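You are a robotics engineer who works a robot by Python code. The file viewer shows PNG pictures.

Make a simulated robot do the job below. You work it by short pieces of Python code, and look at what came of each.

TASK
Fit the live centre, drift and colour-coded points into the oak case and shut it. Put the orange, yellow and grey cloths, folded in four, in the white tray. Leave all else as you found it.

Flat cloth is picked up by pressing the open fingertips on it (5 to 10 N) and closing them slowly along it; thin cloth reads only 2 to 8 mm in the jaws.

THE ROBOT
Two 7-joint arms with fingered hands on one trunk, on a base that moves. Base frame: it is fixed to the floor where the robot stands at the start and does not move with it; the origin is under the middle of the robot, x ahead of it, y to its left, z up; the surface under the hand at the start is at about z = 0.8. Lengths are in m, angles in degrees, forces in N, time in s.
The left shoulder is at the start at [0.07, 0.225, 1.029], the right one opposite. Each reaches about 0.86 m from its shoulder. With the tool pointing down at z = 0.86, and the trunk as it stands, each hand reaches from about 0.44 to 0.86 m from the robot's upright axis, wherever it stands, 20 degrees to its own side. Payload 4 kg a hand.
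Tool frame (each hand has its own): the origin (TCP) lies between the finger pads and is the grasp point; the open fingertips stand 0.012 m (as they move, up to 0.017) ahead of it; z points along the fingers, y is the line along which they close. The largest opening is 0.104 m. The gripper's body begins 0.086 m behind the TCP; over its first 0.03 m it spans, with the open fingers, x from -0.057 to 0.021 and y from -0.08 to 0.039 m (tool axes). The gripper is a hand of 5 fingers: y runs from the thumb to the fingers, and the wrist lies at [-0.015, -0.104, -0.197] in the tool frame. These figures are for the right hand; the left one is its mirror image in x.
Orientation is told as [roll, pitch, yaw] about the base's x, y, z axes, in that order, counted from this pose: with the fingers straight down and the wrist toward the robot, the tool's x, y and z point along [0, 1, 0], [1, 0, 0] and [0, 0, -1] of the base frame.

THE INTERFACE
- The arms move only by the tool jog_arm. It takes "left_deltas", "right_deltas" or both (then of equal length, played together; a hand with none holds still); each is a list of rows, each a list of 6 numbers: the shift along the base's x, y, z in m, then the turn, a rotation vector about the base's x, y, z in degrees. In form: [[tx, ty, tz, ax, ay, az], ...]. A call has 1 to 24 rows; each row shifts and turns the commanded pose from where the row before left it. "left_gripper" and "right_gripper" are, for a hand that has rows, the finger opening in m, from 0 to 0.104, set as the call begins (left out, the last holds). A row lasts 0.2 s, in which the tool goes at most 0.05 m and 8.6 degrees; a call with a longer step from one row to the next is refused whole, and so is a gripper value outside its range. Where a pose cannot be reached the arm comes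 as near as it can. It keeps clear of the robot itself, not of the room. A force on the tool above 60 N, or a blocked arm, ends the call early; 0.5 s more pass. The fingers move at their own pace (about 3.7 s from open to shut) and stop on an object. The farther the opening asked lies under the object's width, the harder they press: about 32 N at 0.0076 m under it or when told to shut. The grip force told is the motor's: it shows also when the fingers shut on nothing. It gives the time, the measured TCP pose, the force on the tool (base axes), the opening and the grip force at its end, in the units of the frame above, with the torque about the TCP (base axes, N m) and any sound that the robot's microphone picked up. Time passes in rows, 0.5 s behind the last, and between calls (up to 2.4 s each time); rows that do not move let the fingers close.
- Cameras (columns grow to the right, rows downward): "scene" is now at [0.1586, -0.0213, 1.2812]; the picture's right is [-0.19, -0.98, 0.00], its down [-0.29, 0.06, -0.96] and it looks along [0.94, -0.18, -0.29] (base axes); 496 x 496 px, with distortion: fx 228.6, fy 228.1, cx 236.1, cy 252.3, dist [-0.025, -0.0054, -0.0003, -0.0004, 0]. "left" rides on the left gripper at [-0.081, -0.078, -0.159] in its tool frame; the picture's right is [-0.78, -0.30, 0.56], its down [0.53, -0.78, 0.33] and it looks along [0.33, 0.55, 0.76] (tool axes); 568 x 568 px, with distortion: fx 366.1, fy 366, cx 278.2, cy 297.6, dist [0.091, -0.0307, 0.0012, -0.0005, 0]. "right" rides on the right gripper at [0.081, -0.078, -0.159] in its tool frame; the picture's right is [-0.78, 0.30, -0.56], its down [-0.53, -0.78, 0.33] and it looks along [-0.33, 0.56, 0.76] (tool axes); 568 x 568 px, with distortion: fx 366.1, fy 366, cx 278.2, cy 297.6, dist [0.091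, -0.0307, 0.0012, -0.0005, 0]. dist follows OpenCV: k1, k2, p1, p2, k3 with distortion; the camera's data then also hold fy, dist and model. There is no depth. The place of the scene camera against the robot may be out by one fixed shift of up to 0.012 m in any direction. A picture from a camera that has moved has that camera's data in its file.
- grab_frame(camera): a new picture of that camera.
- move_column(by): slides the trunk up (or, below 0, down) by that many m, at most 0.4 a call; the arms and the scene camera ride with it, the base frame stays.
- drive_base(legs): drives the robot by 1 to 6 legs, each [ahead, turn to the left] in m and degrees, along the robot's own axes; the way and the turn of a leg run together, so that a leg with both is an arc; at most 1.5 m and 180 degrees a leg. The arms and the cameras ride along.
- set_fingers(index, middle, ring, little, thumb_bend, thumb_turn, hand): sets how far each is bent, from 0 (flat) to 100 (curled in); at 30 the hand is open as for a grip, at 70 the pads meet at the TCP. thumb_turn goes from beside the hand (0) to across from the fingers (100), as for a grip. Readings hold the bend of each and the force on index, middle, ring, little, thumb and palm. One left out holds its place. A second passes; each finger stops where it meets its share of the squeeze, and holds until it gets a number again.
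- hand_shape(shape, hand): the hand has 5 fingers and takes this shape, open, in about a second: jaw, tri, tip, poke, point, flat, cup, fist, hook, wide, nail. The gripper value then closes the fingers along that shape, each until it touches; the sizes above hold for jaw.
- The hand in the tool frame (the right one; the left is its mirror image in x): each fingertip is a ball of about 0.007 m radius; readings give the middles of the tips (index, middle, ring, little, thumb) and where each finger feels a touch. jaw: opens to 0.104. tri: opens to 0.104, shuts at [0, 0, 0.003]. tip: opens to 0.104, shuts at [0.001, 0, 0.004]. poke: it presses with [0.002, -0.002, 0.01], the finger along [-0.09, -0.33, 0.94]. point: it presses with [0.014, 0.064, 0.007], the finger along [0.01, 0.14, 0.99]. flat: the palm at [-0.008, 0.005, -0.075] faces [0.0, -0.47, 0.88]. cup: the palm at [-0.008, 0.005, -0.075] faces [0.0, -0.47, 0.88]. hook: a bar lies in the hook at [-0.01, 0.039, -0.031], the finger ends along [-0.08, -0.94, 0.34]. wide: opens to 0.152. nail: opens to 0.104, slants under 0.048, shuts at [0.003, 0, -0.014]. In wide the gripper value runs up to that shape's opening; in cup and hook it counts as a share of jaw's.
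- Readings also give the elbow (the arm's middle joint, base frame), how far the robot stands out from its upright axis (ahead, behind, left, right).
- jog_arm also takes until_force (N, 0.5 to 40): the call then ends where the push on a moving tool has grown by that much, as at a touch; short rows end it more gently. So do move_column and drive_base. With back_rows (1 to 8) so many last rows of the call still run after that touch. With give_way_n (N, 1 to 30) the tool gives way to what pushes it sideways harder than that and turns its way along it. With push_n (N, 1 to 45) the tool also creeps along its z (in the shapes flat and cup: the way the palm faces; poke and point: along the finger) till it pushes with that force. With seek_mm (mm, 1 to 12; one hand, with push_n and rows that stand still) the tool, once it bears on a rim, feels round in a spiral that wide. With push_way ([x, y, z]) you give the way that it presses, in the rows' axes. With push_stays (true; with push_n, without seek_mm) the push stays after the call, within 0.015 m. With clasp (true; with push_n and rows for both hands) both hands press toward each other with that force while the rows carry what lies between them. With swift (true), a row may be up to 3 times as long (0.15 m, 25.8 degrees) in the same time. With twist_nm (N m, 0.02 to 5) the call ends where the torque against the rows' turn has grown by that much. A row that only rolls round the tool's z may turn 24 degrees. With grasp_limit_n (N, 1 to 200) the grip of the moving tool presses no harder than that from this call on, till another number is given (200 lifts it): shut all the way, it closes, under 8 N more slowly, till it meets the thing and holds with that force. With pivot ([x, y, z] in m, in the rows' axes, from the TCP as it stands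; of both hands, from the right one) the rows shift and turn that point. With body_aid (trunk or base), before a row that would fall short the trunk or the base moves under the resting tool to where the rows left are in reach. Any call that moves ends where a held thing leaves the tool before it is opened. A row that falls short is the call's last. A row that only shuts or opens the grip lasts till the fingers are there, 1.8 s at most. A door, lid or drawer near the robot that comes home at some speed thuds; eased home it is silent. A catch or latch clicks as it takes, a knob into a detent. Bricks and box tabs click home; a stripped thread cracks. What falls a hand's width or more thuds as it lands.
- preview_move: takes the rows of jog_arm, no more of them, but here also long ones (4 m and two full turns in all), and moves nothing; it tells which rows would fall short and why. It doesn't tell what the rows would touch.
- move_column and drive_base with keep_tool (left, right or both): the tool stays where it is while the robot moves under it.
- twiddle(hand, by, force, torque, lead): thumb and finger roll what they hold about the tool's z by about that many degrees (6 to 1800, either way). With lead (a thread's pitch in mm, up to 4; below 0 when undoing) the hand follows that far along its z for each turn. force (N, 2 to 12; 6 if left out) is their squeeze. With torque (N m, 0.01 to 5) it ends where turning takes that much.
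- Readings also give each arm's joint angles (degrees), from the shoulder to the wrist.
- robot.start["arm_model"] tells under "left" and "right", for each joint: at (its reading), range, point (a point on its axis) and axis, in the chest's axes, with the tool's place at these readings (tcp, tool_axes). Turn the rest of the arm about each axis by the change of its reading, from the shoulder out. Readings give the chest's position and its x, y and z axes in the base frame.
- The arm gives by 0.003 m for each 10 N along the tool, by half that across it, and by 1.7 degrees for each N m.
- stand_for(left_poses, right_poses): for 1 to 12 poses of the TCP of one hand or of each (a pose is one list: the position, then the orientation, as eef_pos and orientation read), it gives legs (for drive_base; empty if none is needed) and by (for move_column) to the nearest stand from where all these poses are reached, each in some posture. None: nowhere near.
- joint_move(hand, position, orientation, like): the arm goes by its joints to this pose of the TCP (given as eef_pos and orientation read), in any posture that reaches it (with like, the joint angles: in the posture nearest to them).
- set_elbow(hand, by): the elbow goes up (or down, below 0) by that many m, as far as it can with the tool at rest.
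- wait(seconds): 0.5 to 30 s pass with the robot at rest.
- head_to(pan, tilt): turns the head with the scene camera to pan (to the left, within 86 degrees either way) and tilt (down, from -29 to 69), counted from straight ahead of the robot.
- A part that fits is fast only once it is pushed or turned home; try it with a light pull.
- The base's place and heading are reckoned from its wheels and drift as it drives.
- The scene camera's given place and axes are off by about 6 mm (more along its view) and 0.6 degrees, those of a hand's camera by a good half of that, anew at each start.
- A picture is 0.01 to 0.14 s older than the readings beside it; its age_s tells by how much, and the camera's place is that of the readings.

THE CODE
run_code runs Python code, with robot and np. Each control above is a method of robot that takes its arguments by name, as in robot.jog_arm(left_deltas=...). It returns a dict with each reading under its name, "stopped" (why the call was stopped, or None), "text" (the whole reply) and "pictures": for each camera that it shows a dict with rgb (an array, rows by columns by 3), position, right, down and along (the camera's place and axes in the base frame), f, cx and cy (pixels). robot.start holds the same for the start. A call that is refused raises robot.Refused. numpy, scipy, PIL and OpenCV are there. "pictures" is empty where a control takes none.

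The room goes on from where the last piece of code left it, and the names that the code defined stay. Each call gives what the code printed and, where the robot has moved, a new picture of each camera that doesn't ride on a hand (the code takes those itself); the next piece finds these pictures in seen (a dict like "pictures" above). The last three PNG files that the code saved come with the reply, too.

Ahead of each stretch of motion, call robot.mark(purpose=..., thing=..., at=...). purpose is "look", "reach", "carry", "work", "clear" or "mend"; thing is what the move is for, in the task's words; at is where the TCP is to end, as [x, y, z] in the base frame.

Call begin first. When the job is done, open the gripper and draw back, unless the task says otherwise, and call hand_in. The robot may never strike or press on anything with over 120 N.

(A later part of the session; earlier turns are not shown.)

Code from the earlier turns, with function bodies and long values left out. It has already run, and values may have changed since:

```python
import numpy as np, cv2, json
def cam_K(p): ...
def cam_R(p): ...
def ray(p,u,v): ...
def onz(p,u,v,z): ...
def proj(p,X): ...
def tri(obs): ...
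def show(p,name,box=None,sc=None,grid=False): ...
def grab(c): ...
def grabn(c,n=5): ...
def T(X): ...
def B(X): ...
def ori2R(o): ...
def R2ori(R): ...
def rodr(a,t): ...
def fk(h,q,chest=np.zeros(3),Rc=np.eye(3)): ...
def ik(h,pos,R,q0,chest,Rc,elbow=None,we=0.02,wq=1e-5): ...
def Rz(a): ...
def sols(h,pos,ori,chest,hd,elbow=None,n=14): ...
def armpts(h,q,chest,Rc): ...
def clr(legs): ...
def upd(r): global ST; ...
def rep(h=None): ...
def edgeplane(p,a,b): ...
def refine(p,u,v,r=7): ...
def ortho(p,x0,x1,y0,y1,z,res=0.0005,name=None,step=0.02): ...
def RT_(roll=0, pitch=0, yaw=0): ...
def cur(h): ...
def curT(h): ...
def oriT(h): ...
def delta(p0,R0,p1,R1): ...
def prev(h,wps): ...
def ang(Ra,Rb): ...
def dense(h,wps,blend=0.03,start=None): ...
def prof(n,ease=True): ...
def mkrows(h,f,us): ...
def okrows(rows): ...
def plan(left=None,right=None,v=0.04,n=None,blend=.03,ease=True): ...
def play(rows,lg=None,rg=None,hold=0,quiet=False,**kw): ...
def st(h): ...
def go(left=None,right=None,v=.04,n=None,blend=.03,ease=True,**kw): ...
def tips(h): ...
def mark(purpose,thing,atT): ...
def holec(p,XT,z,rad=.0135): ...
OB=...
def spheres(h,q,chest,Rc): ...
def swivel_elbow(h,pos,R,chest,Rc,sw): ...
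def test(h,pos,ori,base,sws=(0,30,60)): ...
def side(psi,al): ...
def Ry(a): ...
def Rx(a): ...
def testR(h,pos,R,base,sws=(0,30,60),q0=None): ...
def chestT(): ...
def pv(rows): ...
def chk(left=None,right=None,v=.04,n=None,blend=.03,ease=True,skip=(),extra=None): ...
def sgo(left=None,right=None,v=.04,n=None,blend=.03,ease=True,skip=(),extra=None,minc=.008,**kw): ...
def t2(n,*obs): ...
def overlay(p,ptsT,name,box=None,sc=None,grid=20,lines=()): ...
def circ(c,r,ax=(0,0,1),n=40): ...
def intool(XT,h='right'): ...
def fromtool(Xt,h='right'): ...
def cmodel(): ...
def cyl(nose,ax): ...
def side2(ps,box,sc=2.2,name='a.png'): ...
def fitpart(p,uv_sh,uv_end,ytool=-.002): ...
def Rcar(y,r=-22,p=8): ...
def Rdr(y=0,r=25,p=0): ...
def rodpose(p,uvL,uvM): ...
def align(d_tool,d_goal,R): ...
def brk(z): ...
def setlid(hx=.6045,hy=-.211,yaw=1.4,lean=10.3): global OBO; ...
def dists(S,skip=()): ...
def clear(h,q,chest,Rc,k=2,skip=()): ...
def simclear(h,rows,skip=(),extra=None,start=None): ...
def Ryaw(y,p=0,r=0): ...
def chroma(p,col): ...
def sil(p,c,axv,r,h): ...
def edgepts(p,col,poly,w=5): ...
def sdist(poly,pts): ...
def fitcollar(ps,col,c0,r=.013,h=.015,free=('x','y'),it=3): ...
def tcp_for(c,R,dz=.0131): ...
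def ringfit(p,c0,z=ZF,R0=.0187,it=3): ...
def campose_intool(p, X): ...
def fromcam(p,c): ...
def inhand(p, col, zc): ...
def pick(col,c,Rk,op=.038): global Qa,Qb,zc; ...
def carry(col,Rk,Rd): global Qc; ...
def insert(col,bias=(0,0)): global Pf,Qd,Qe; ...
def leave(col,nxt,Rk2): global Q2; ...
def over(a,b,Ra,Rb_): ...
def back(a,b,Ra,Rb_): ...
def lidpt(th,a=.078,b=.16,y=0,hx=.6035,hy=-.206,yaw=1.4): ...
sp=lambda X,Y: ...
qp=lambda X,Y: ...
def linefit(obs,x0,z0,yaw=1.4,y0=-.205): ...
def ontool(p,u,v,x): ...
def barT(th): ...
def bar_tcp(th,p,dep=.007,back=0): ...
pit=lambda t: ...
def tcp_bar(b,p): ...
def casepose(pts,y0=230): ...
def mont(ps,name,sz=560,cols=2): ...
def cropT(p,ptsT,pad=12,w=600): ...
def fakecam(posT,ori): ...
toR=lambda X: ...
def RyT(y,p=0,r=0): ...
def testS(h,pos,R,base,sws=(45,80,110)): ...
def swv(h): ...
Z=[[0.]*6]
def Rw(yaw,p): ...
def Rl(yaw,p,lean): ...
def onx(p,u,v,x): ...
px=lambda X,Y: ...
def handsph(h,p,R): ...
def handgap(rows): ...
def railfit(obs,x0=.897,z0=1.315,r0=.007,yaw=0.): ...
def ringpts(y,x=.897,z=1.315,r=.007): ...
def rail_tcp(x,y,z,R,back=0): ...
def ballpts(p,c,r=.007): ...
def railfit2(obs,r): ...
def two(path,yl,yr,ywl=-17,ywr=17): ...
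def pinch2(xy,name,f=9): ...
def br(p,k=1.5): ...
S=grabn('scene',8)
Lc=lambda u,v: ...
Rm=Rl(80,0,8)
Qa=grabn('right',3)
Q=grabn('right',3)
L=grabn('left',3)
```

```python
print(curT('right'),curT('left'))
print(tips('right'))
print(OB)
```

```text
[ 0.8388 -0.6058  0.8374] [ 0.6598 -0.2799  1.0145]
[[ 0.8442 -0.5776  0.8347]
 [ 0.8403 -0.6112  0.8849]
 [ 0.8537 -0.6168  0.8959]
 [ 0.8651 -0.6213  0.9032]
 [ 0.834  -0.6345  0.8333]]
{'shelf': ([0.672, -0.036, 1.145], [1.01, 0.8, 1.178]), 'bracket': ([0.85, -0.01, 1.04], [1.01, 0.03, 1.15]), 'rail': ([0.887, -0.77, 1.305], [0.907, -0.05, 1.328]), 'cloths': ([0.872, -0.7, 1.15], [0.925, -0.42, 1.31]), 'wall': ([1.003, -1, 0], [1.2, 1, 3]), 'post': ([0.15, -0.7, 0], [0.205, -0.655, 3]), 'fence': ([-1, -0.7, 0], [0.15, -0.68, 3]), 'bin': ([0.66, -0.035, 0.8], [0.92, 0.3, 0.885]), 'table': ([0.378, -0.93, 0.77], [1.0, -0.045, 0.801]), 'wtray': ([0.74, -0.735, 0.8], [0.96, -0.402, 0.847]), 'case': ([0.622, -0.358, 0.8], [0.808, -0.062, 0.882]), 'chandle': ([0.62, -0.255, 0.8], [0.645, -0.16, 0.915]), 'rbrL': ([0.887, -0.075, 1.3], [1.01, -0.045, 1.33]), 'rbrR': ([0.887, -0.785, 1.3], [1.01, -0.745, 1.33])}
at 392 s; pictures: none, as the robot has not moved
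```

```python
ps=grabn('scene');pr=grabn('right');pl=grabn('left')
show(pr,'a.png'); show(pl,'b.png'); ortho(ps,.70,1.0,-.76,-.38,.82,res=.0005,name='c.png')
```

```text
at 392 s; pictures: a.png, b.png, c.png
```

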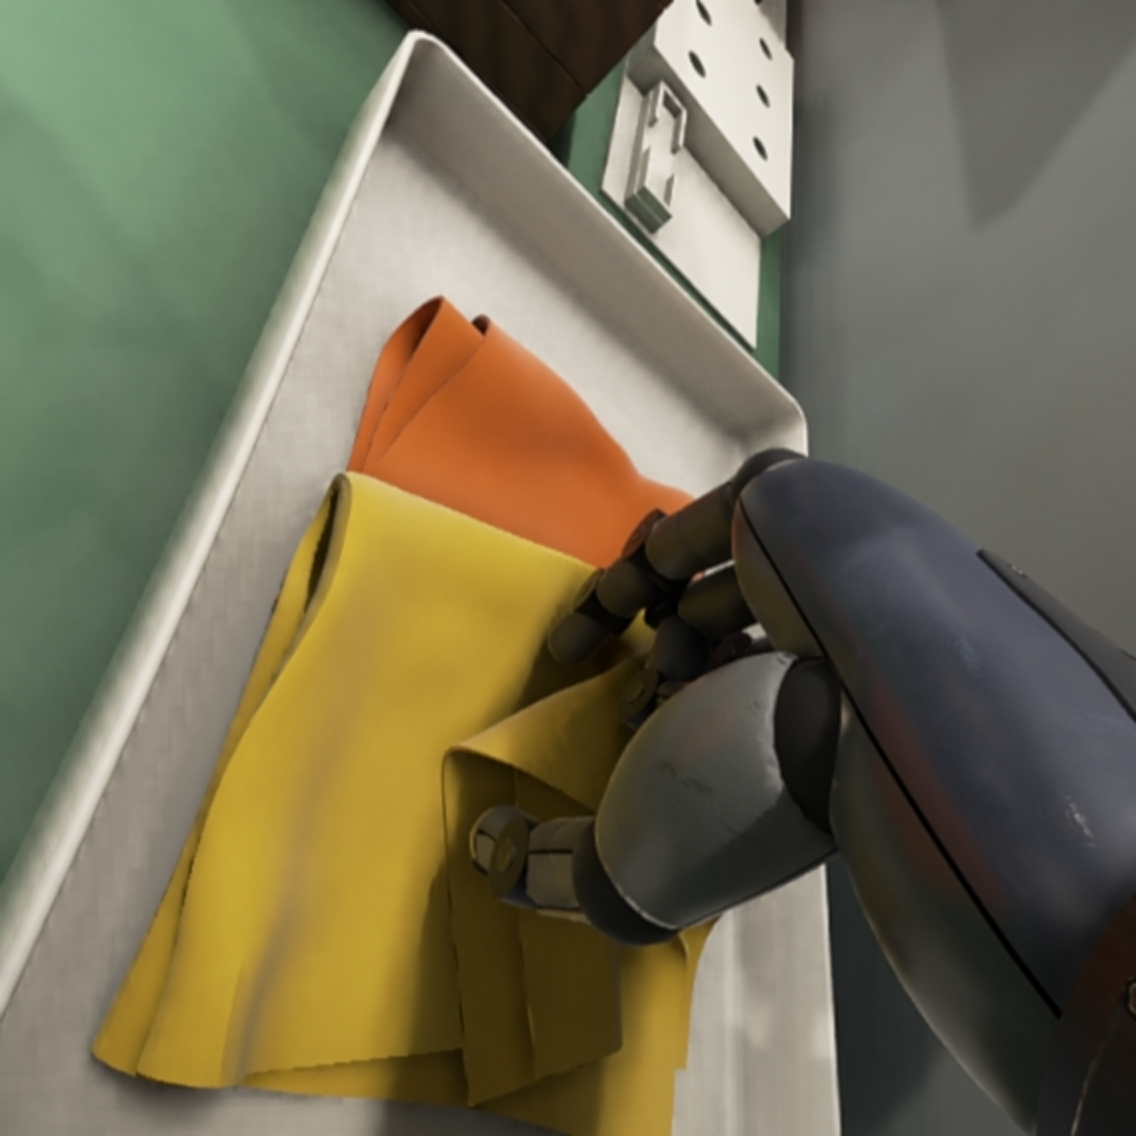

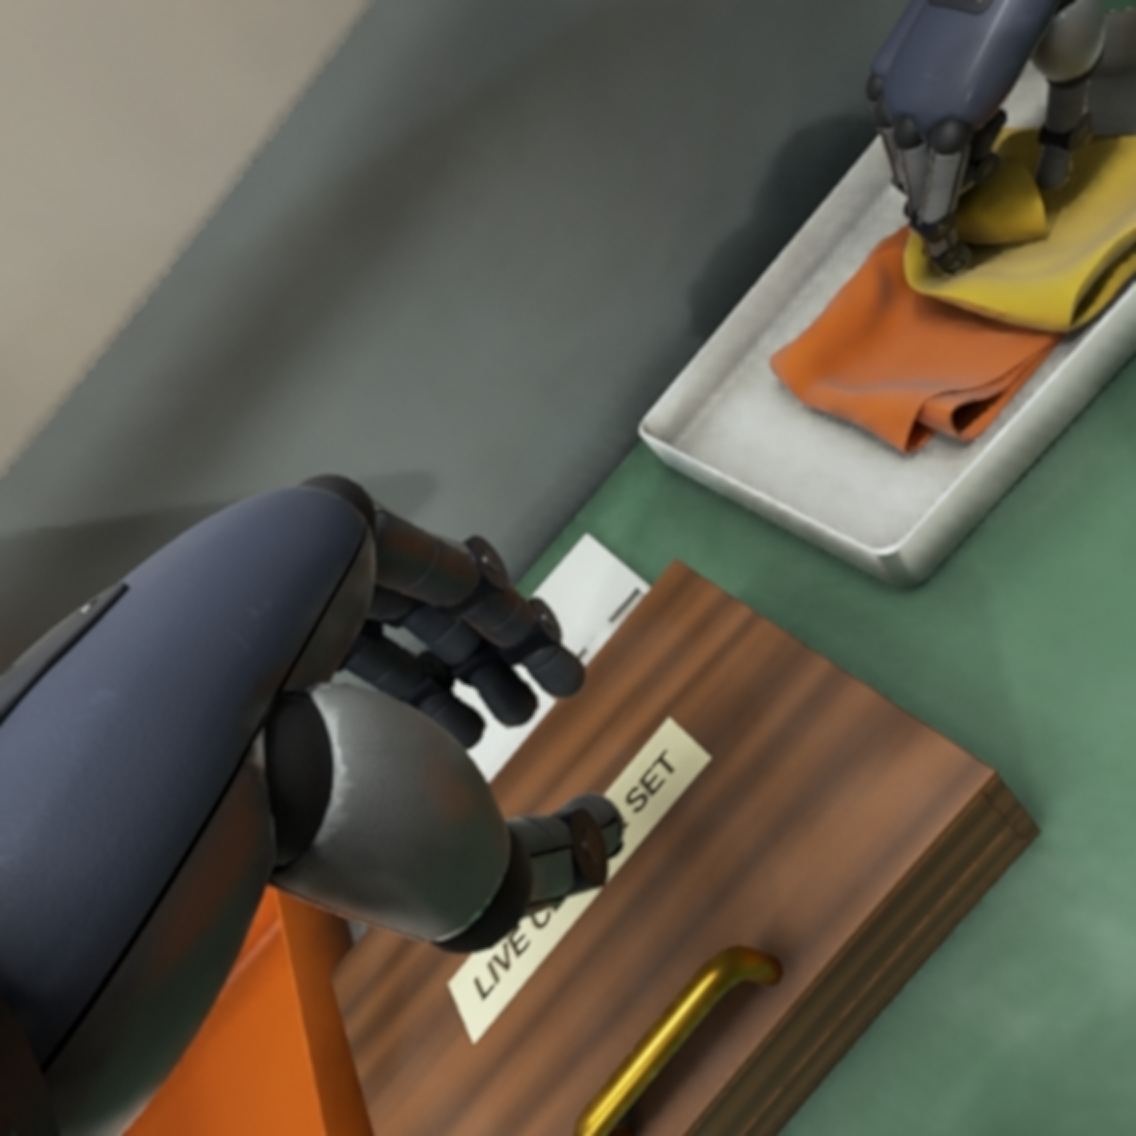

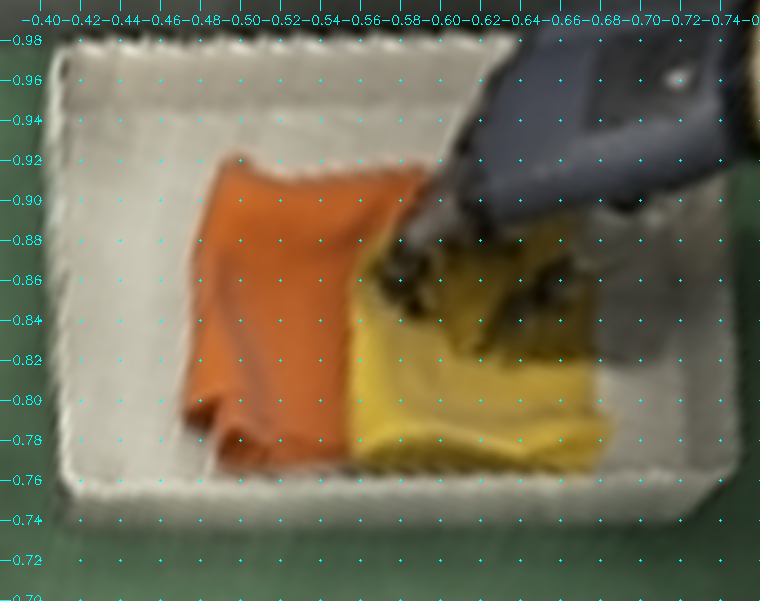

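```python
print(Z)
r=play({'right':Z*8},rg=0)
rep('right'); print(tips('right'))
pr=grabn('right');pl=grabn('left')
show(pr,'a.png'); show(pl,'b.png',box=(340,0,568,228))
```

```text
[[0.0, 0.0, 0.0, 0.0, 0.0, 0.0]]
R T [ 0.8387 -0.606   0.8374] ori [-7.9 -1.5 80.1] F [-0.3  2.1 -0.1] op 0.0 gf 31.9 ff [0.0, 0.0, 0.0, 0.0, 0.1, 0.1] el [ 0.531 -0.701  1.172] q [66, 41, -94, 42, 138, -56, -104]
t 395.8 stopped None ["right joints allow a turn about the tool's z of: [60.0, -20.0]", 'stops so far: 1']
right pos [0.9106, -0.4913, 0.8374] ori [-7.9, -1.5, 87.6] F [-0.6, 2.0, -0.1] open 0.0 gf 31.9 q [65.6, 40.7, -94.0, 41.7, 137.6, -55.8, -104.5] el [0.618, -0.626, 1.172]
t 395.8 stopped None base [0.2479, -0.2515, 8.2] chest [0.2492, -0.2519, 1.2822] out [0.67, 0.27, 0.41, 0.5]
[[ 0.8378 -0.6     0.8324]
 [ 0.8396 -0.609   0.8975]
 [ 0.8536 -0.6138  0.905 ]
 [ 0.8649 -0.6175  0.9118]
 [ 0.8465 -0.6054  0.8369]]
at 396 s; pictures: scene, a.png, b.png
```

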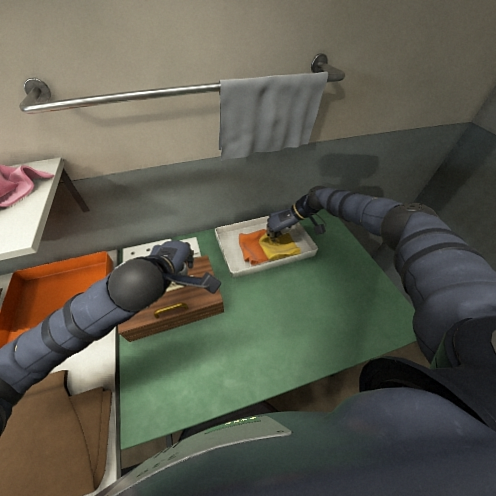

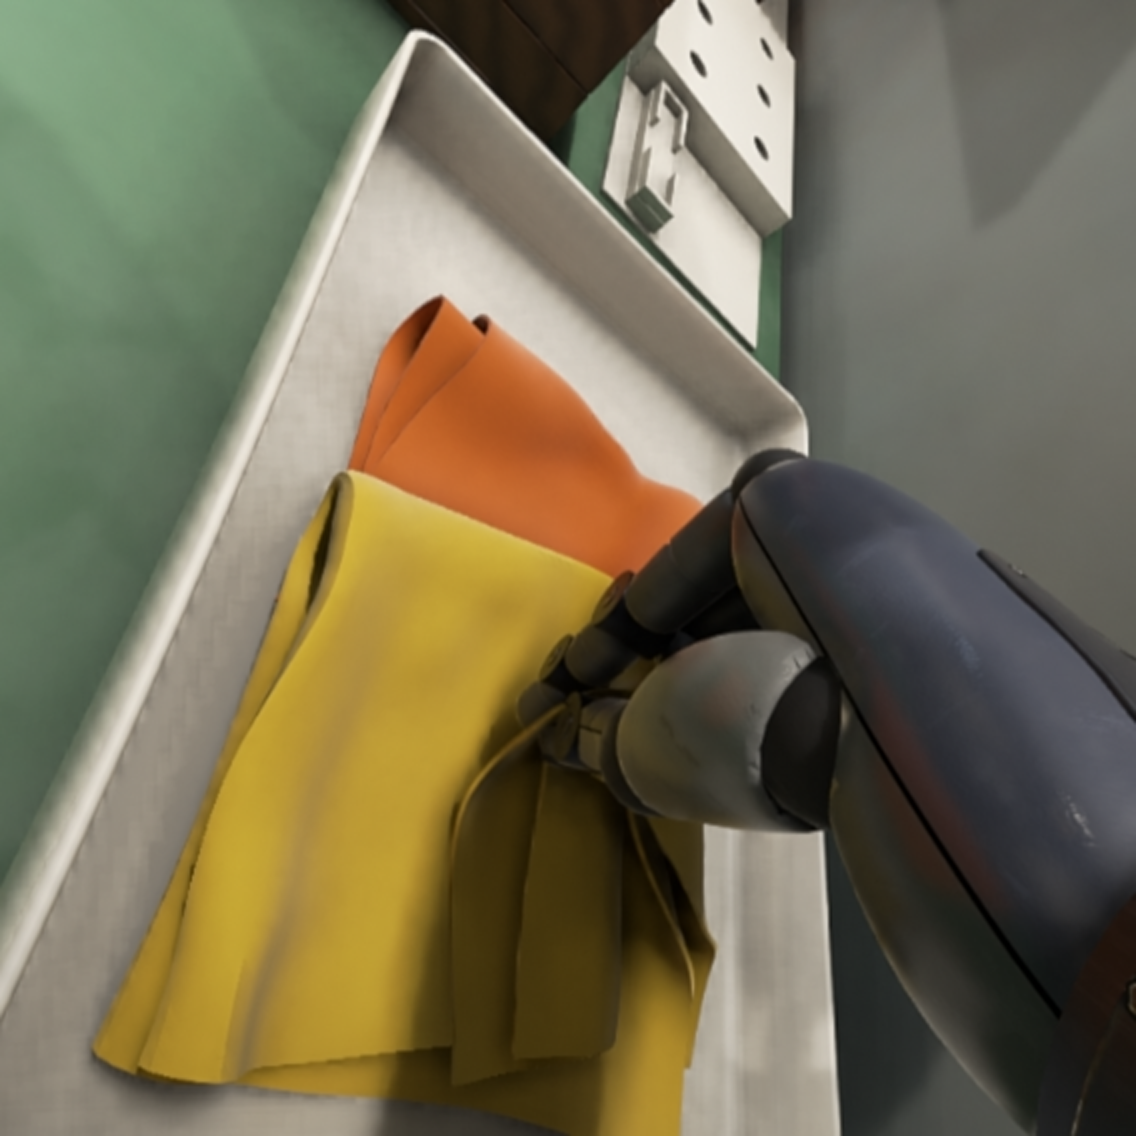

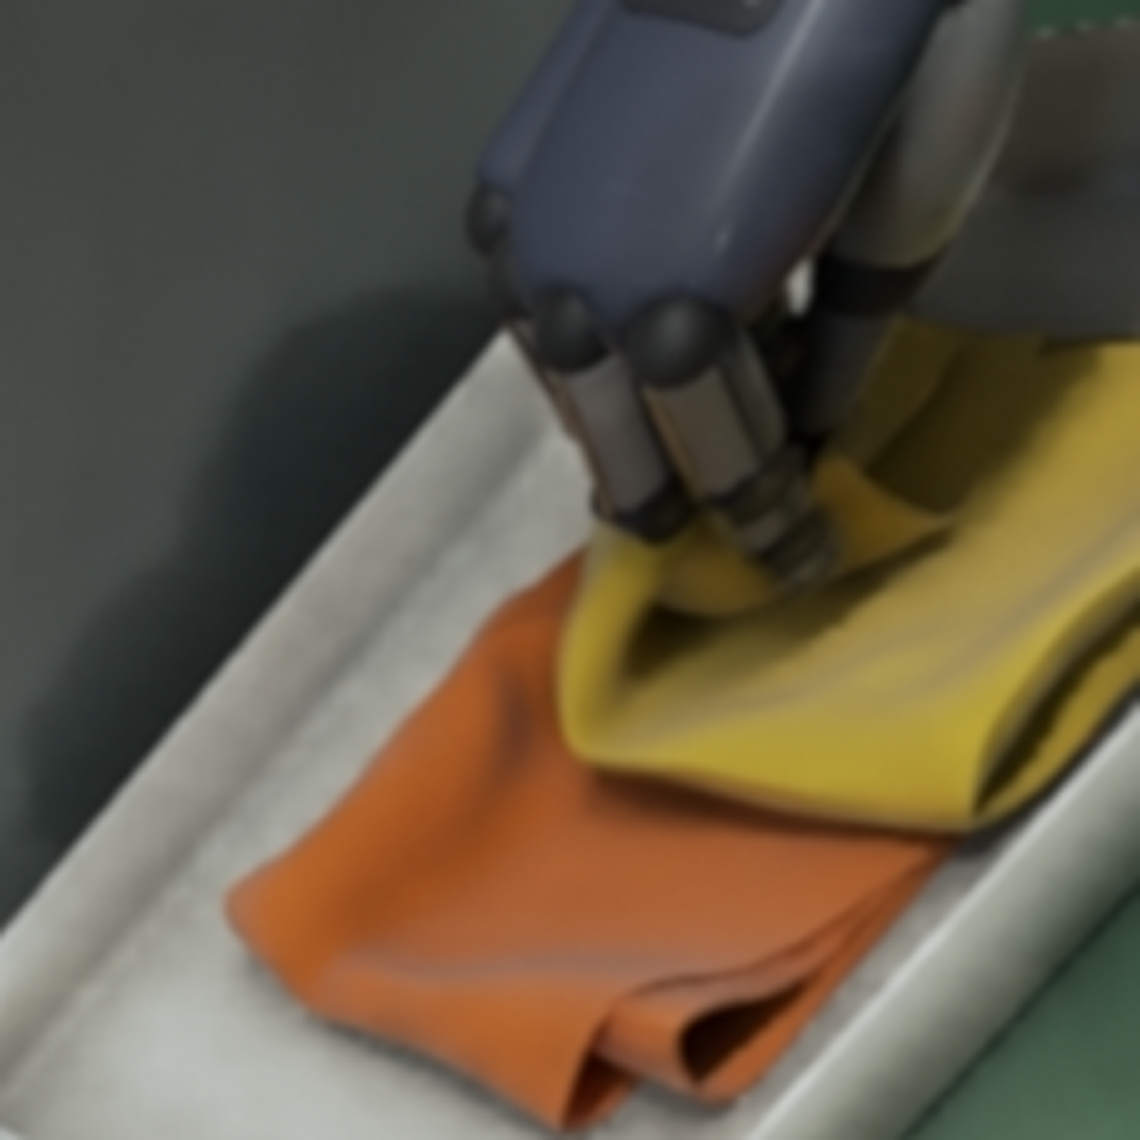

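```python
mark('mend','yellow cloth',[.915,-.555,.84])
p1=[([.846,-.600,.858],Rl(76,0,8)),([.862,-.589,.877],Rl(70,0,9))]
p2=[([.885,-.574,.880],Rl(60,0,10)),([.905,-.561,.865],Rl(51,0,10)),([.915,-.555,.842],Rl(45,0,10))]
print(chk(right=p1+p2,v=.015,skip=('wtray',)))
```

```text
16 rows: every row is in reach
   right [(0.029, 'table', 'finger', 15), (0.051, 'wall', 'hand', 15), (0.062, 'cloths', 'fore', 6), (0.102, 'post', 'upper', 4)] [68, 36, -100, 46, 136, -26, -69] [0.55, -0.68, 1.17]
({'right': [[0.0019797964573231575, 0.0020959833538680694, 0.006295674370686122, 0.1340368713465664, 0.030997266906219827, -1.211760375898183], [0.003818165673510232, 0.0038156533988415453, 0.009470101135057751, 0.264214113030292, -0.04874978189376176, -2.0487978312528563], [0.005314475908336003, 0.004930495999238227, 0.008570189384102367, 0.37620895267663285, -0.2429733055662623, -2.3903213936925245], [0.005167425082787558, 0.004757596112499762, 0.00724733873708161, 0.3792513704369346, -0.20984840177744063, -2.3934343544597954], [0.005383561352551691, 0.004780302783781665, 0.004801778322410355, 0.408259873719835, -0.25985610178685664, -2.3880299294687903], [0.005313008030401023, 0.00464304922555997, 0.003137099177211722, 0.4184614583825533, -0.24445778670900464, -2.389155853845639], [0.005157519309377467, 0.004457053451246196, 0.0015795928094163303, 0.42377454871364817, -0.20463707042256352, -2.39222981382478], [0.005029439317861151, 0.004309814240529786, -0.000254032318998787, 0.4248387051115558, -0.13806587963749628, -2.395823106717863], [0.004999030896185475, 0.004281018427646555, -0.001257663590730207, 0.4220285576014236, -0.08719962352856439, -2.3977218027182383], [0.0049686224745101315, 0.0042522226147633235, -0.002261294862462182, 0.42028480420754816, -0.036269672677955236,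 -2.3994374227468254], [0.004867782431209444, 0.004150108359631255, -0.003581846162682867, 0.41960316813081855, 0.015102968347861968, -2.4009804694412944], [0.004585111995417668, 0.0038579958997903563, -0.005503790092206584, 0.4199079082981907, 0.05485917395595329, -2.4020251042720404], [0.004355070286650609, 0.0036184711397319602, -0.0065224717468729265, 0.41992004802260324, 0.05528352310919267, -2.4020346736616767], [0.004177468438975818, 0.0034335295131297516, -0.007303338192521602, 0.41992004802260946, 0.055283523109200865, -2.402034673661697], [0.00259840478937845, 0.0020641821990826092, -0.006544891312994294, 0.29394403361582294, 0.038698466176436006, -1.6814242715631804], [0.0012992023946893916, 0.0010320910995413879, -0.0032724456564969806, 0.14697201680792019, 0.01934923308821856, -0.8407121357816317]]}, True, 0.029)
at 396 s; pictures: scene
```

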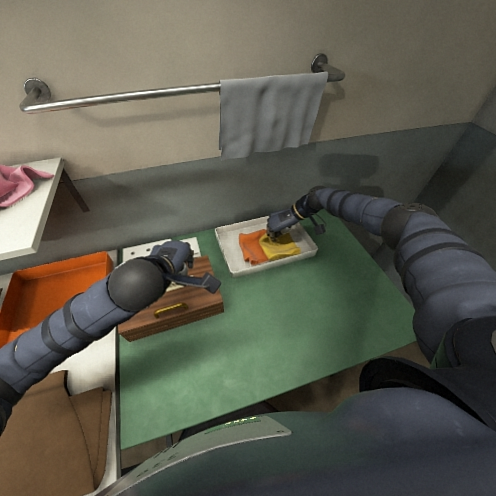

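```python
r=sgo(right=p1,v=.012,skip=('wtray',))
rep('right')
pr=grabn('right');pl=grabn('left')
show(pr,'a.png'); show(pl,'b.png',box=(340,0,568,228))
```

```text
7 rows: every row is in reach
   right [(0.028, 'table', 'finger', 0), (0.063, 'cloths', 'fore', 6), (0.099, 'wall', 'hand', 6), (0.102, 'post', 'upper', 4)] [70, 44, -96, 51, 136, -47, -90] [0.53, -0.72, 1.2]
R T [ 0.8618 -0.5889  0.8772] ori [-8.1 -2.8 70.2] F [-1.3  1.2  0.3] op 0.0 gf 31.6 ff [0.0, 0.0, 0.1, 0.1, 0.0, 0.1] el [ 0.529 -0.716  1.199] q [72, 44, -98, 52, 137, -46, -90]
t 398.3 stopped None ["right joints allow a turn about the tool's z of: [40.0, -30.0]", 'stops so far: 1']
right pos [0.9313, -0.4714, 0.8772] ori [-8.1, -2.8, 77.7] F [-1.4, 1.0, 0.3] open 0.0 gf 31.6 q [71.6, 44.0, -98.5, 51.7, 137.1, -46.4, -89.8] el [0.618, -0.641, 1.199]
t 398.3 stopped None base [0.2479, -0.2515, 8.2] chest [0.2493, -0.2518, 1.2809] out [0.7, 0.27, 0.41, 0.51]
at 398 s; pictures: scene, a.png, b.png
```

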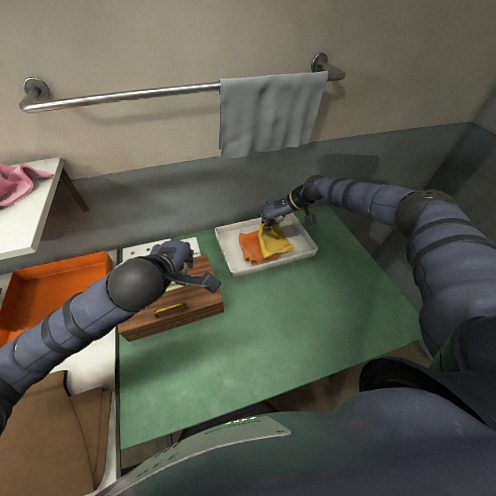

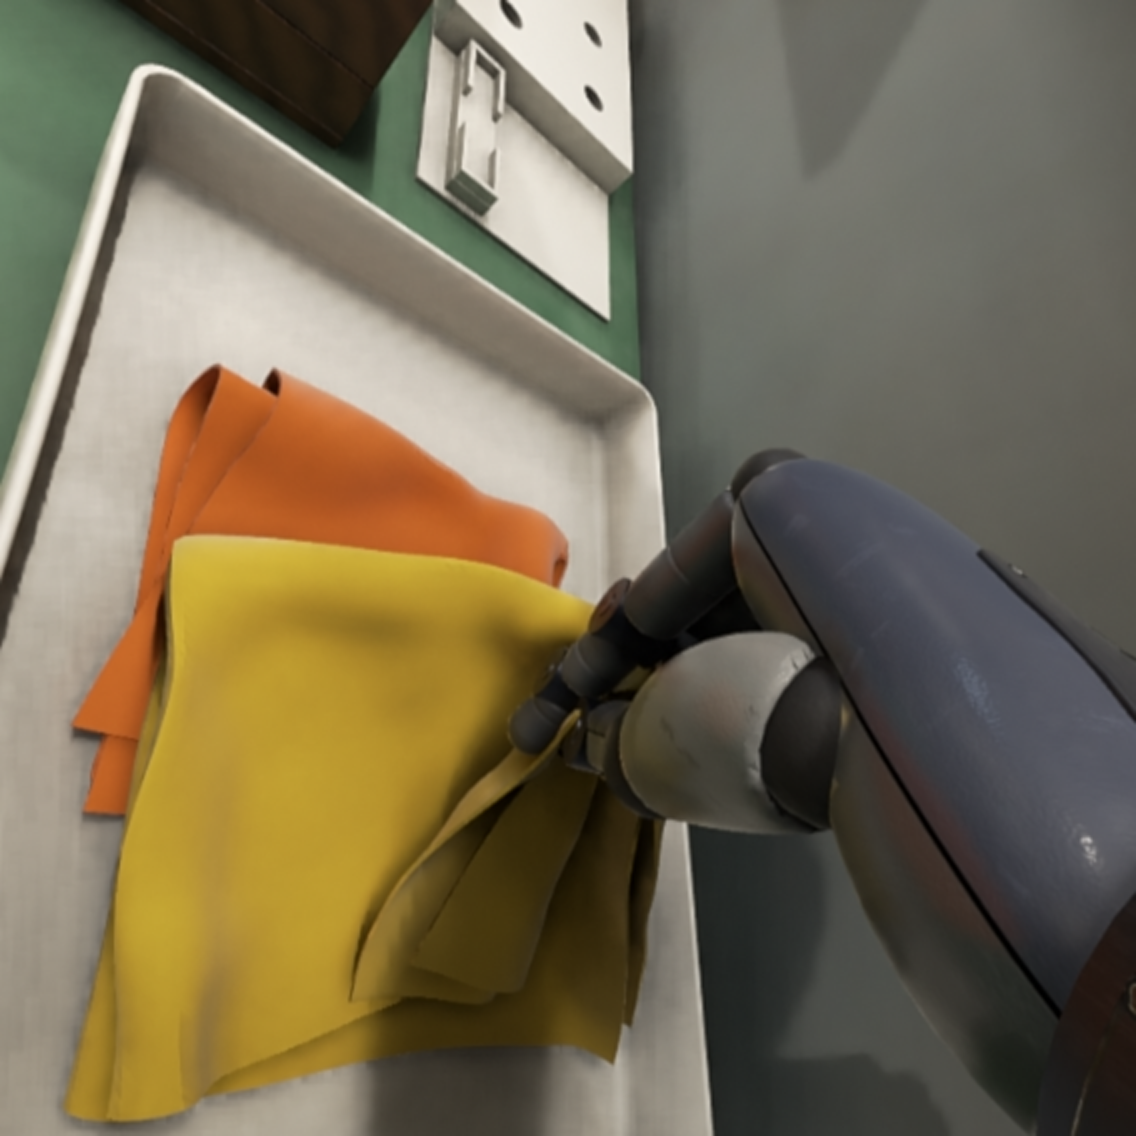

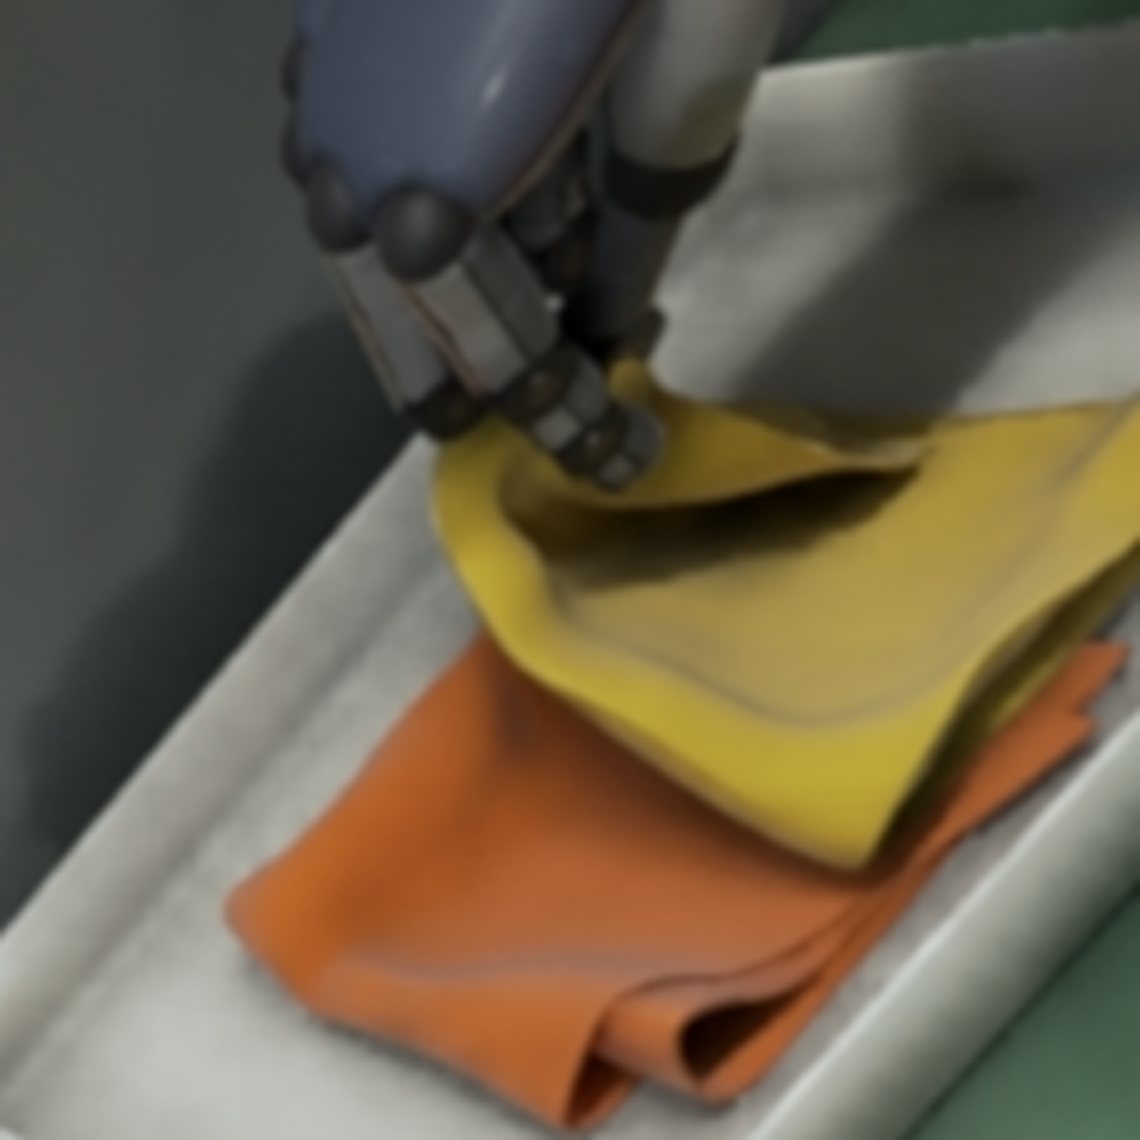

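```python
ps=grabn('scene')
ortho(pr,.72,1.0,-.76,-.40,.815,res=.0004,name='a.png')
ortho(pl,.72,1.0,-.76,-.40,.815,res=.0004,name='b.png')
show(ps,'c.png',box=(215,180,325,290))
print(tips('right'))
```

```text
[[ 0.8582 -0.5899  0.8741]
 [ 0.8615 -0.5928  0.937 ]
 [ 0.8739 -0.6011  0.9456]
 [ 0.8848 -0.6063  0.9515]
 [ 0.8723 -0.5889  0.8781]]
at 398 s; pictures: a.png, b.png, c.png
```

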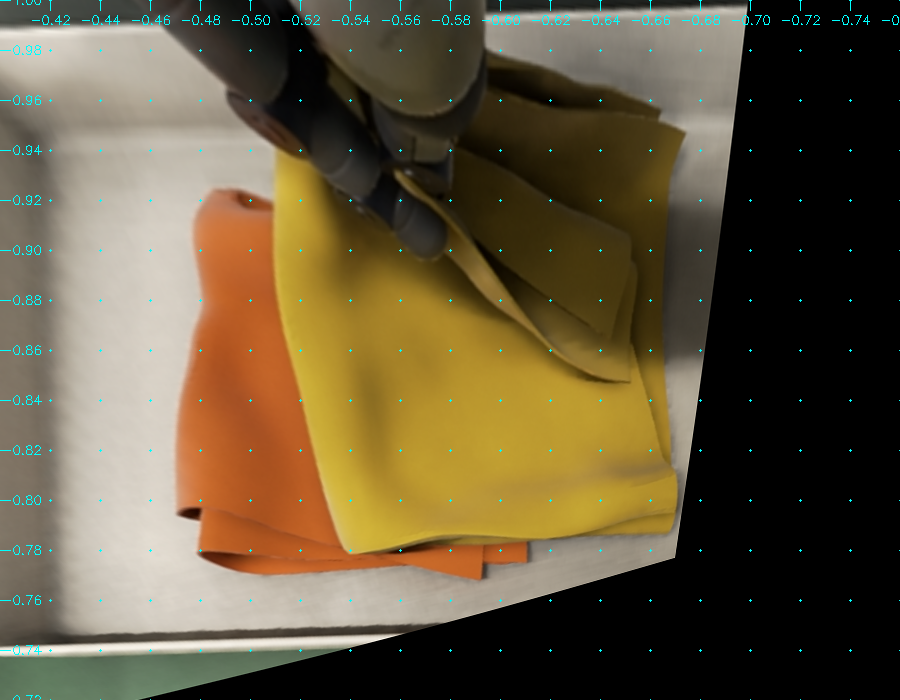

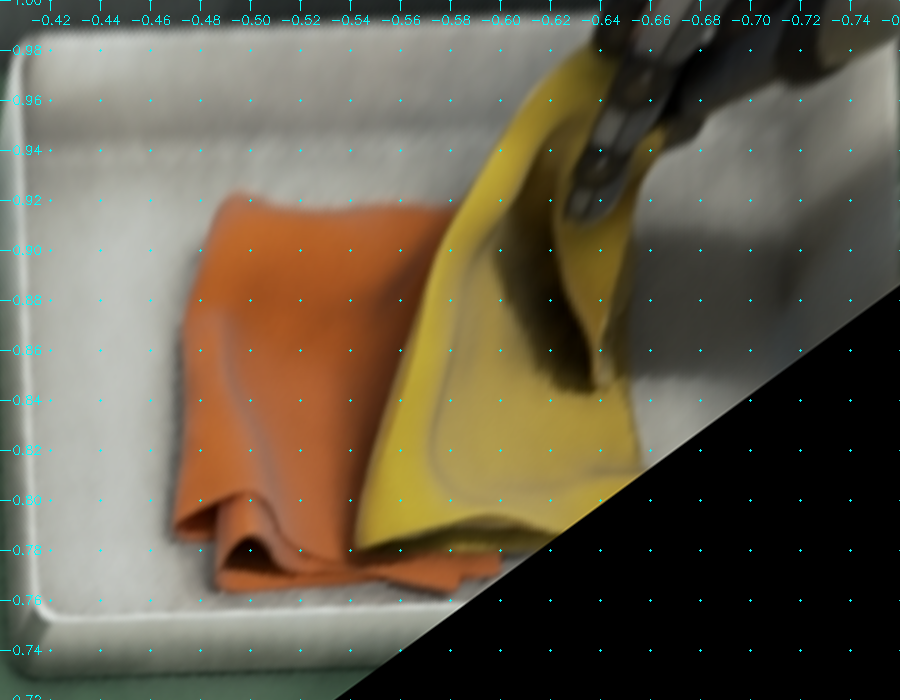

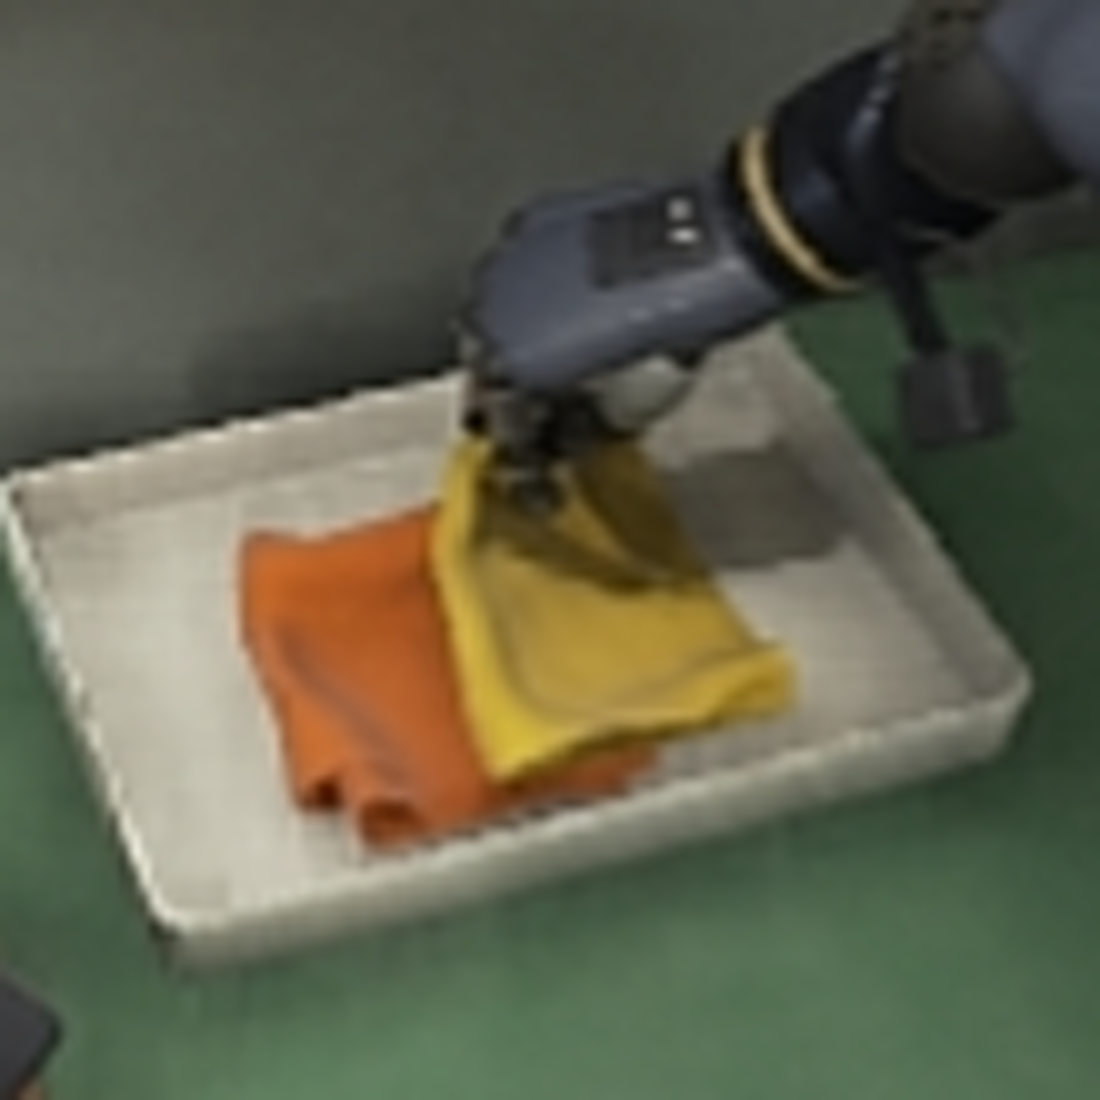

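```python
print(chestT() if callable(chestT) else chestT)
for yw,p in [(-45,-15),(-50,-18),(-40,-18),(-55,-20)]:
    R=Ryaw(yw,p)
    print(yw,p,np.round(R,2).tolist())
    path=[([.74,-.47,.93],Ryaw(yw,p)),([.797,-.556,.87],R),([.80,-.56,.818],R)]
    rows,ok,mc=chk(left=path,v=.035)
    try: print('gap',handgap(rows))
    except Exception as e: print('hg',e)
```

```text
(array([ 0.2143, -0.2822,  1.2809]), array([[ 0.9998, -0.0183,  0.0003],
       [ 0.0183,  0.9998, -0.    ],
       [-0.0003,  0.0001,  1.    ]]))
-45 -15 [[0.61, 0.77, 0.21], [0.79, -0.59, -0.16], [0.0, 0.26, -0.97]]
13 rows: left hand would fall short: row 11, 12, 13 (row 11: the arm would meet the robot's body; short by 0.021 m and 0.0 degrees; the last pose is in reach with the trunk moved by -0.15 m; with body_aid the robot looks for a place from which the rows are in reach)
   left [(-0.011, 'wtray', 'finger', 12), (0.001, 'table', 'finger', 12), (0.069, 'case', 'finger', 4), (0.084, 'chandle', 'finger', 0)] [54, -23, -90, 29, 29, -18, 37] [0.52, -0.2, 1.11]
gap (0.014, 10)
-50 -18 [[0.68, 0.7, 0.23], [0.74, -0.64, -0.21], [0.0, 0.31, -0.95]]
13 rows: left hand would fall short: row 11, 12, 13 (row 11: the arm would meet the robot's body; short by 0.013 m and 0.0 degrees; the last pose is in reach with the trunk moved by -0.15 m; with body_aid the robot looks for a place from which the rows are in reach)
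   left [(-0.011, 'wtray', 'finger', 12), (-0.0, 'table', 'finger', 12), (0.068, 'case', 'finger', 4), (0.084, 'chandle', 'finger', 0)] [53, -23, -90, 26, 42, -12, 21] [0.52, -0.2, 1.1]
gap (0.012, 10)
-40 -18 [[0.54, 0.8, 0.26], [0.84, -0.51, -0.17], [0.0, 0.31, -0.95]]
13 rows: left hand would fall short: row 11, 12, 13 (row 11: the arm would meet the robot's body; short by 0.021 m and 0.0 degrees; the last pose is in reach with the trunk moved by -0.15 m; with body_aid the robot looks for a place from which the rows are in reach)
   left [(-0.011, 'wtray', 'finger', 12), (-0.0, 'table', 'finger', 12), (0.069, 'case', 'finger', 4), (0.084, 'chandle', 'finger', 0)] [52, -23, -90, 30, 10, -20, 57] [0.52, -0.2, 1.1]
gap (0.019, 10)
-55 -20 [[0.74, 0.63, 0.23], [0.68, -0.69, -0.25], [0.0, 0.34, -0.94]]
13 rows: left hand would fall short: row 11, 12, 13 (row 11: the arm would meet the robot's body; short by 0.008 m and 0.0 degrees; the last pose is in reach with the trunk moved by -0.15 m; with body_aid the robot looks for a place from which the rows are in reach)
   left [(-0.011, 'wtray', 'finger', 12), (-0.001, 'table', 'finger', 12), (0.061, 'case', 'fore', 12), (0.084, 'chandle', 'finger', 0)] [54, -23, -90, 24, 77, -8, -17] [0.52, -0.2, 1.11]
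gap (0.011, 10)
at 398 s; pictures: scene
```

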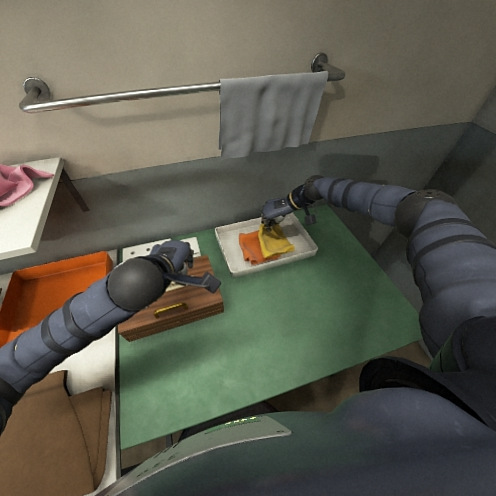

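```python
for xy in [(.795,-.552),(.79,-.55)]:
  for yw,p in [(-45,-24),(-50,-24),(-55,-24),(-50,-28)]:
    R=Ryaw(yw,p)
    print(xy,yw,p)
    path=[([.735,-.46,.93],Ryaw(yw,p)),([xy[0]-.005,xy[1]+.006,.865],R),([xy[0],xy[1],.822],R)]
    rows,ok,mc=chk(left=path,v=.035)
    print('gap',handgap(rows))
```

```text
(0.795, -0.552) -45 -24
13 rows: left hand would fall short: row 12, 13 (row 12: the arm would meet the robot's body; short by 0.014 m and 0.0 degrees; the last pose is in reach with the trunk moved by -0.1 m; with body_aid the robot looks for a place from which the rows are in reach)
   left [(-0.011, 'wtray', 'finger', 12), (0.002, 'table', 'finger', 12), (0.056, 'case', 'fore', 12), (0.071, 'chandle', 'fore', 12)] [46, -22, -74, 30, 3, -13, 42] [0.5, -0.19, 1.08]
gap (0.03, 12)
(0.795, -0.552) -50 -24
13 rows: left hand would fall short: row 12, 13 (row 12: the arm would meet the robot's body; short by 0.01 m and 0.0 degrees; the last pose is in reach with the trunk moved by -0.1 m; with body_aid the robot looks for a place from which the rows are in reach)
   left [(-0.011, 'wtray', 'finger', 12), (0.002, 'table', 'finger', 12), (0.052, 'case', 'fore', 12), (0.072, 'chandle', 'fore', 12)] [50, -21, -85, 28, 26, -7, 30] [0.51, -0.19, 1.09]
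gap (0.027, 12)
(0.795, -0.552) -55 -24
13 rows: left hand would fall short: row 12, 13 (row 12: the arm would meet the robot's body; short by 0.006 m and 0.0 degrees; the last pose is in reach with the trunk moved by -0.1 m; with body_aid the robot looks for a place from which the rows are in reach)
   left [(-0.011, 'wtray', 'finger', 12), (0.002, 'table', 'finger', 12), (0.048, 'case', 'fore', 12), (0.08, 'chandle', 'fore', 12)] [58, -23, -114, 24, 40, 2, 45] [0.53, -0.2, 1.12]
gap (0.025, 12)
(0.795, -0.552) -50 -28
13 rows: left hand would fall short: row 12, 13 (row 12: the arm would meet the robot's body; short by 0.011 m and 0.0 degrees; the last pose is in reach with the trunk moved by -0.1 m; with body_aid the robot looks for a place from which the rows are in reach)
   left [(-0.011, 'wtray', 'finger', 12), (0.0, 'table', 'finger', 12), (0.038, 'case', 'fore', 12), (0.058, 'chandle', 'fore', 12)] [46, -20, -77, 29, 8, -4, 37] [0.5, -0.19, 1.08]
gap (0.03, 12)
(0.79, -0.55) -45 -24
13 rows: left hand would fall short: row 12, 13 (row 12: the arm would meet the robot's body; short by 0.01 m and 0.0 degrees; the last pose is in reach with the trunk moved by -0.1 m; with body_aid the robot looks for a place from which the rows are in reach)
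   left [(-0.011, 'wtray', 'finger', 12), (0.002, 'table', 'finger', 12), (0.054, 'case', 'fore', 12), (0.067, 'chandle', 'fore', 12)] [45, -20, -74, 34, 1, -14, 43] [0.5, -0.18, 1.07]
gap (0.034, 12)
(0.79, -0.55) -50 -24
13 rows: left hand would fall short: row 12, 13 (row 12: the arm would meet the robot's body; short by 0.004 m and 0.0 degrees; the last pose is in reach with the trunk moved by -0.1 m; with body_aid the robot looks for a place from which the rows are in reach)
   left [(-0.011, 'wtray', 'finger', 12), (0.002, 'table', 'finger', 12), (0.051, 'case', 'fore', 12), (0.067, 'chandle', 'fore', 12)] [49, -20, -82, 32, 21, -9, 31] [0.51, -0.18, 1.08]
gap (0.032, 12)
(0.79, -0.55) -55 -24
13 rows: left hand would fall short: row 13 (row 13: the arm would meet the robot's body; short by 0.012 m and 0.0 degrees; the last pose is in reach with the trunk moved by -0.1 m; with body_aid the robot looks for a place from which the rows are in reach)
   left [(-0.011, 'wtray', 'finger', 12), (0.002, 'table', 'finger', 12), (0.047, 'case', 'fore', 12), (0.075, 'chandle', 'fore', 12)] [57, -21, -105, 28, 50, -1, 26] [0.53, -0.18, 1.11]
gap (0.029, 12)
(0.79, -0.55) -50 -28
13 rows: left hand would fall short: row 12 (row 12: the arm would meet the robot's body; short by 0.005 m and 0.0 degrees; the last pose is in reach with the trunk moved by -0.1 m; with body_aid the robot looks for a place from which the rows are in reach)
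   left [(-0.011, 'wtray', 'finger', 12), (0.0, 'table', 'finger', 12), (0.037, 'case', 'fore', 12), (0.053, 'chandle', 'fore', 12)] [45, -19, -76, 33, 6, -6, 38] [0.5, -0.18, 1.07]
gap (0.035, 12)
at 398 s; pictures: scene
```

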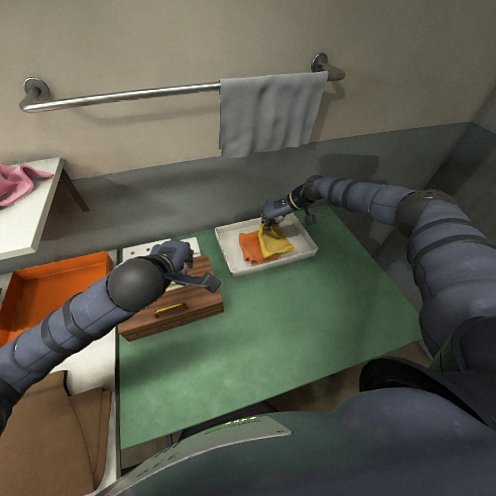

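```python
RH=Ryaw(-50,-24)
for mid in ([.765,-.515,.985],[.75,-.49,.985]):
    path=[([.71,-.41,1.0],Ryaw(-38,-18)),(mid,RH)]
    rows,ok,mc=chk(left=path,v=.04); print('gap',handgap(rows))
    rows=plan(left=path+[([mid[0],mid[1],mid[2]-.1],RH),([.795,-.556,.85],RH),([.797,-.558,.822],RH)],v=.02)
    print('gap all',handgap(rows),len(rows['left']))
print(swv('right'))
```

```text
9 rows: every row is in reach
   left [(0.084, 'shelf', 'upper', 8), (0.089, 'chandle', 'finger', 0), (0.105, 'case', 'finger', 3), (0.105, 'cloths', 'hand', 8)] [53, -2, -72, 79, 22, -43, 32] [0.55, -0.08, 1.09]
gap (0.061, 8)
gap all (0.021, 24) 25
8 rows: every row is in reach
   left [(0.085, 'shelf', 'upper', 7), (0.089, 'chandle', 'finger', 0), (0.105, 'case', 'finger', 3), (0.118, 'cloths', 'hand', 7)] [52, 2, -72, 86, 21, -45, 33] [0.54, -0.06, 1.08]
gap (0.089, 7)
gap all (0.021, 23) 24
(104, [(0.062, 'cloths', 'fore'), (0.077, 'wtray', 'hand')])
at 398 s; pictures: scene
```

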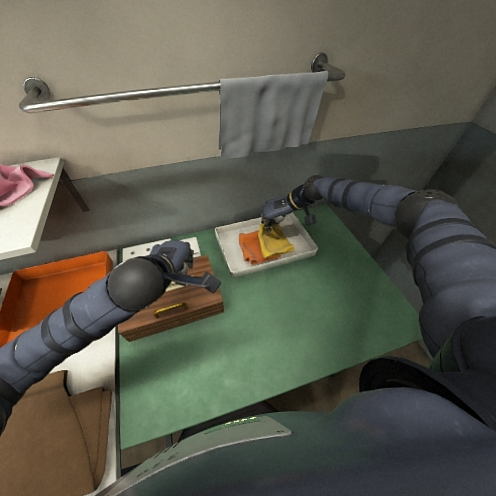

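```python
mark('mend','yellow cloth',[.797,-.558,.822])
r=sgo(left=[([.71,-.41,1.0],Ryaw(-38,-18)),([.765,-.515,.99],RH)],v=.04,lg=0)
r=robot.move_column(by=-.1,keep_tool='right'); upd(r); print(r['stopped'])
rep()
print(swv('left'),swv('right'))
pr=grabn('right');pl=grabn('left')
show(pr,'a.png'); show(pl,'b.png')
```

```text
9 rows: every row is in reach
   left [(0.082, 'shelf', 'upper', 8), (0.089, 'chandle', 'finger', 0), (0.102, 'cloths', 'hand', 8), (0.105, 'case', 'finger', 3)] [54, -2, -72, 79, 23, -43, 31] [0.55, -0.08, 1.09]
L T [ 0.7643 -0.5148  0.9907] ori [  0. -24. -50.] F [-0.6 -0.1  0.7] op 0.0 gf 3.0 ff [0.0, 0.0, 0.0, 0.0, 0.0, 0.0] el [ 0.553 -0.081  1.097] q [55, -2, -73, 79, 23, -43, 33]
t 400.6 stopped None ["left joints allow a turn about the tool's z of: [20.0, -30.0]", 'stops so far: 1']
None
left pos [0.825, -0.4106, 0.8916] ori [0.0, -24.1, -42.4] F [0.3, 0.8, 1.9] open 0.0 gf 2.2 q [54.9, -1.9, -73.5, 79.4, 22.7, -42.7, 33.5] el [0.559, -0.008, 0.997]
right pos [0.9318, -0.4718, 0.8782] ori [-8.2, -2.9, 77.7] F [-0.5, -0.2, 0.1] open 0.0 gf 32.3 q [84.0, 50.4, -101.3, 63.2, 131.6, -50.3, -77.7] el [0.609, -0.67, 1.154]
t 402.6 stopped None base [0.2479, -0.2515, 8.2] chest [0.2492, -0.2519, 1.1818] out [0.7, 0.27, 0.31, 0.54]
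(54, [(0.05, 'chandle', 'fore'), (0.074, 'case', 'upper')]) (102, [(0.06, 'cloths', 'fore'), (0.078, 'wtray', 'hand')])
at 403 s; pictures: scene, a.png, b.png
```

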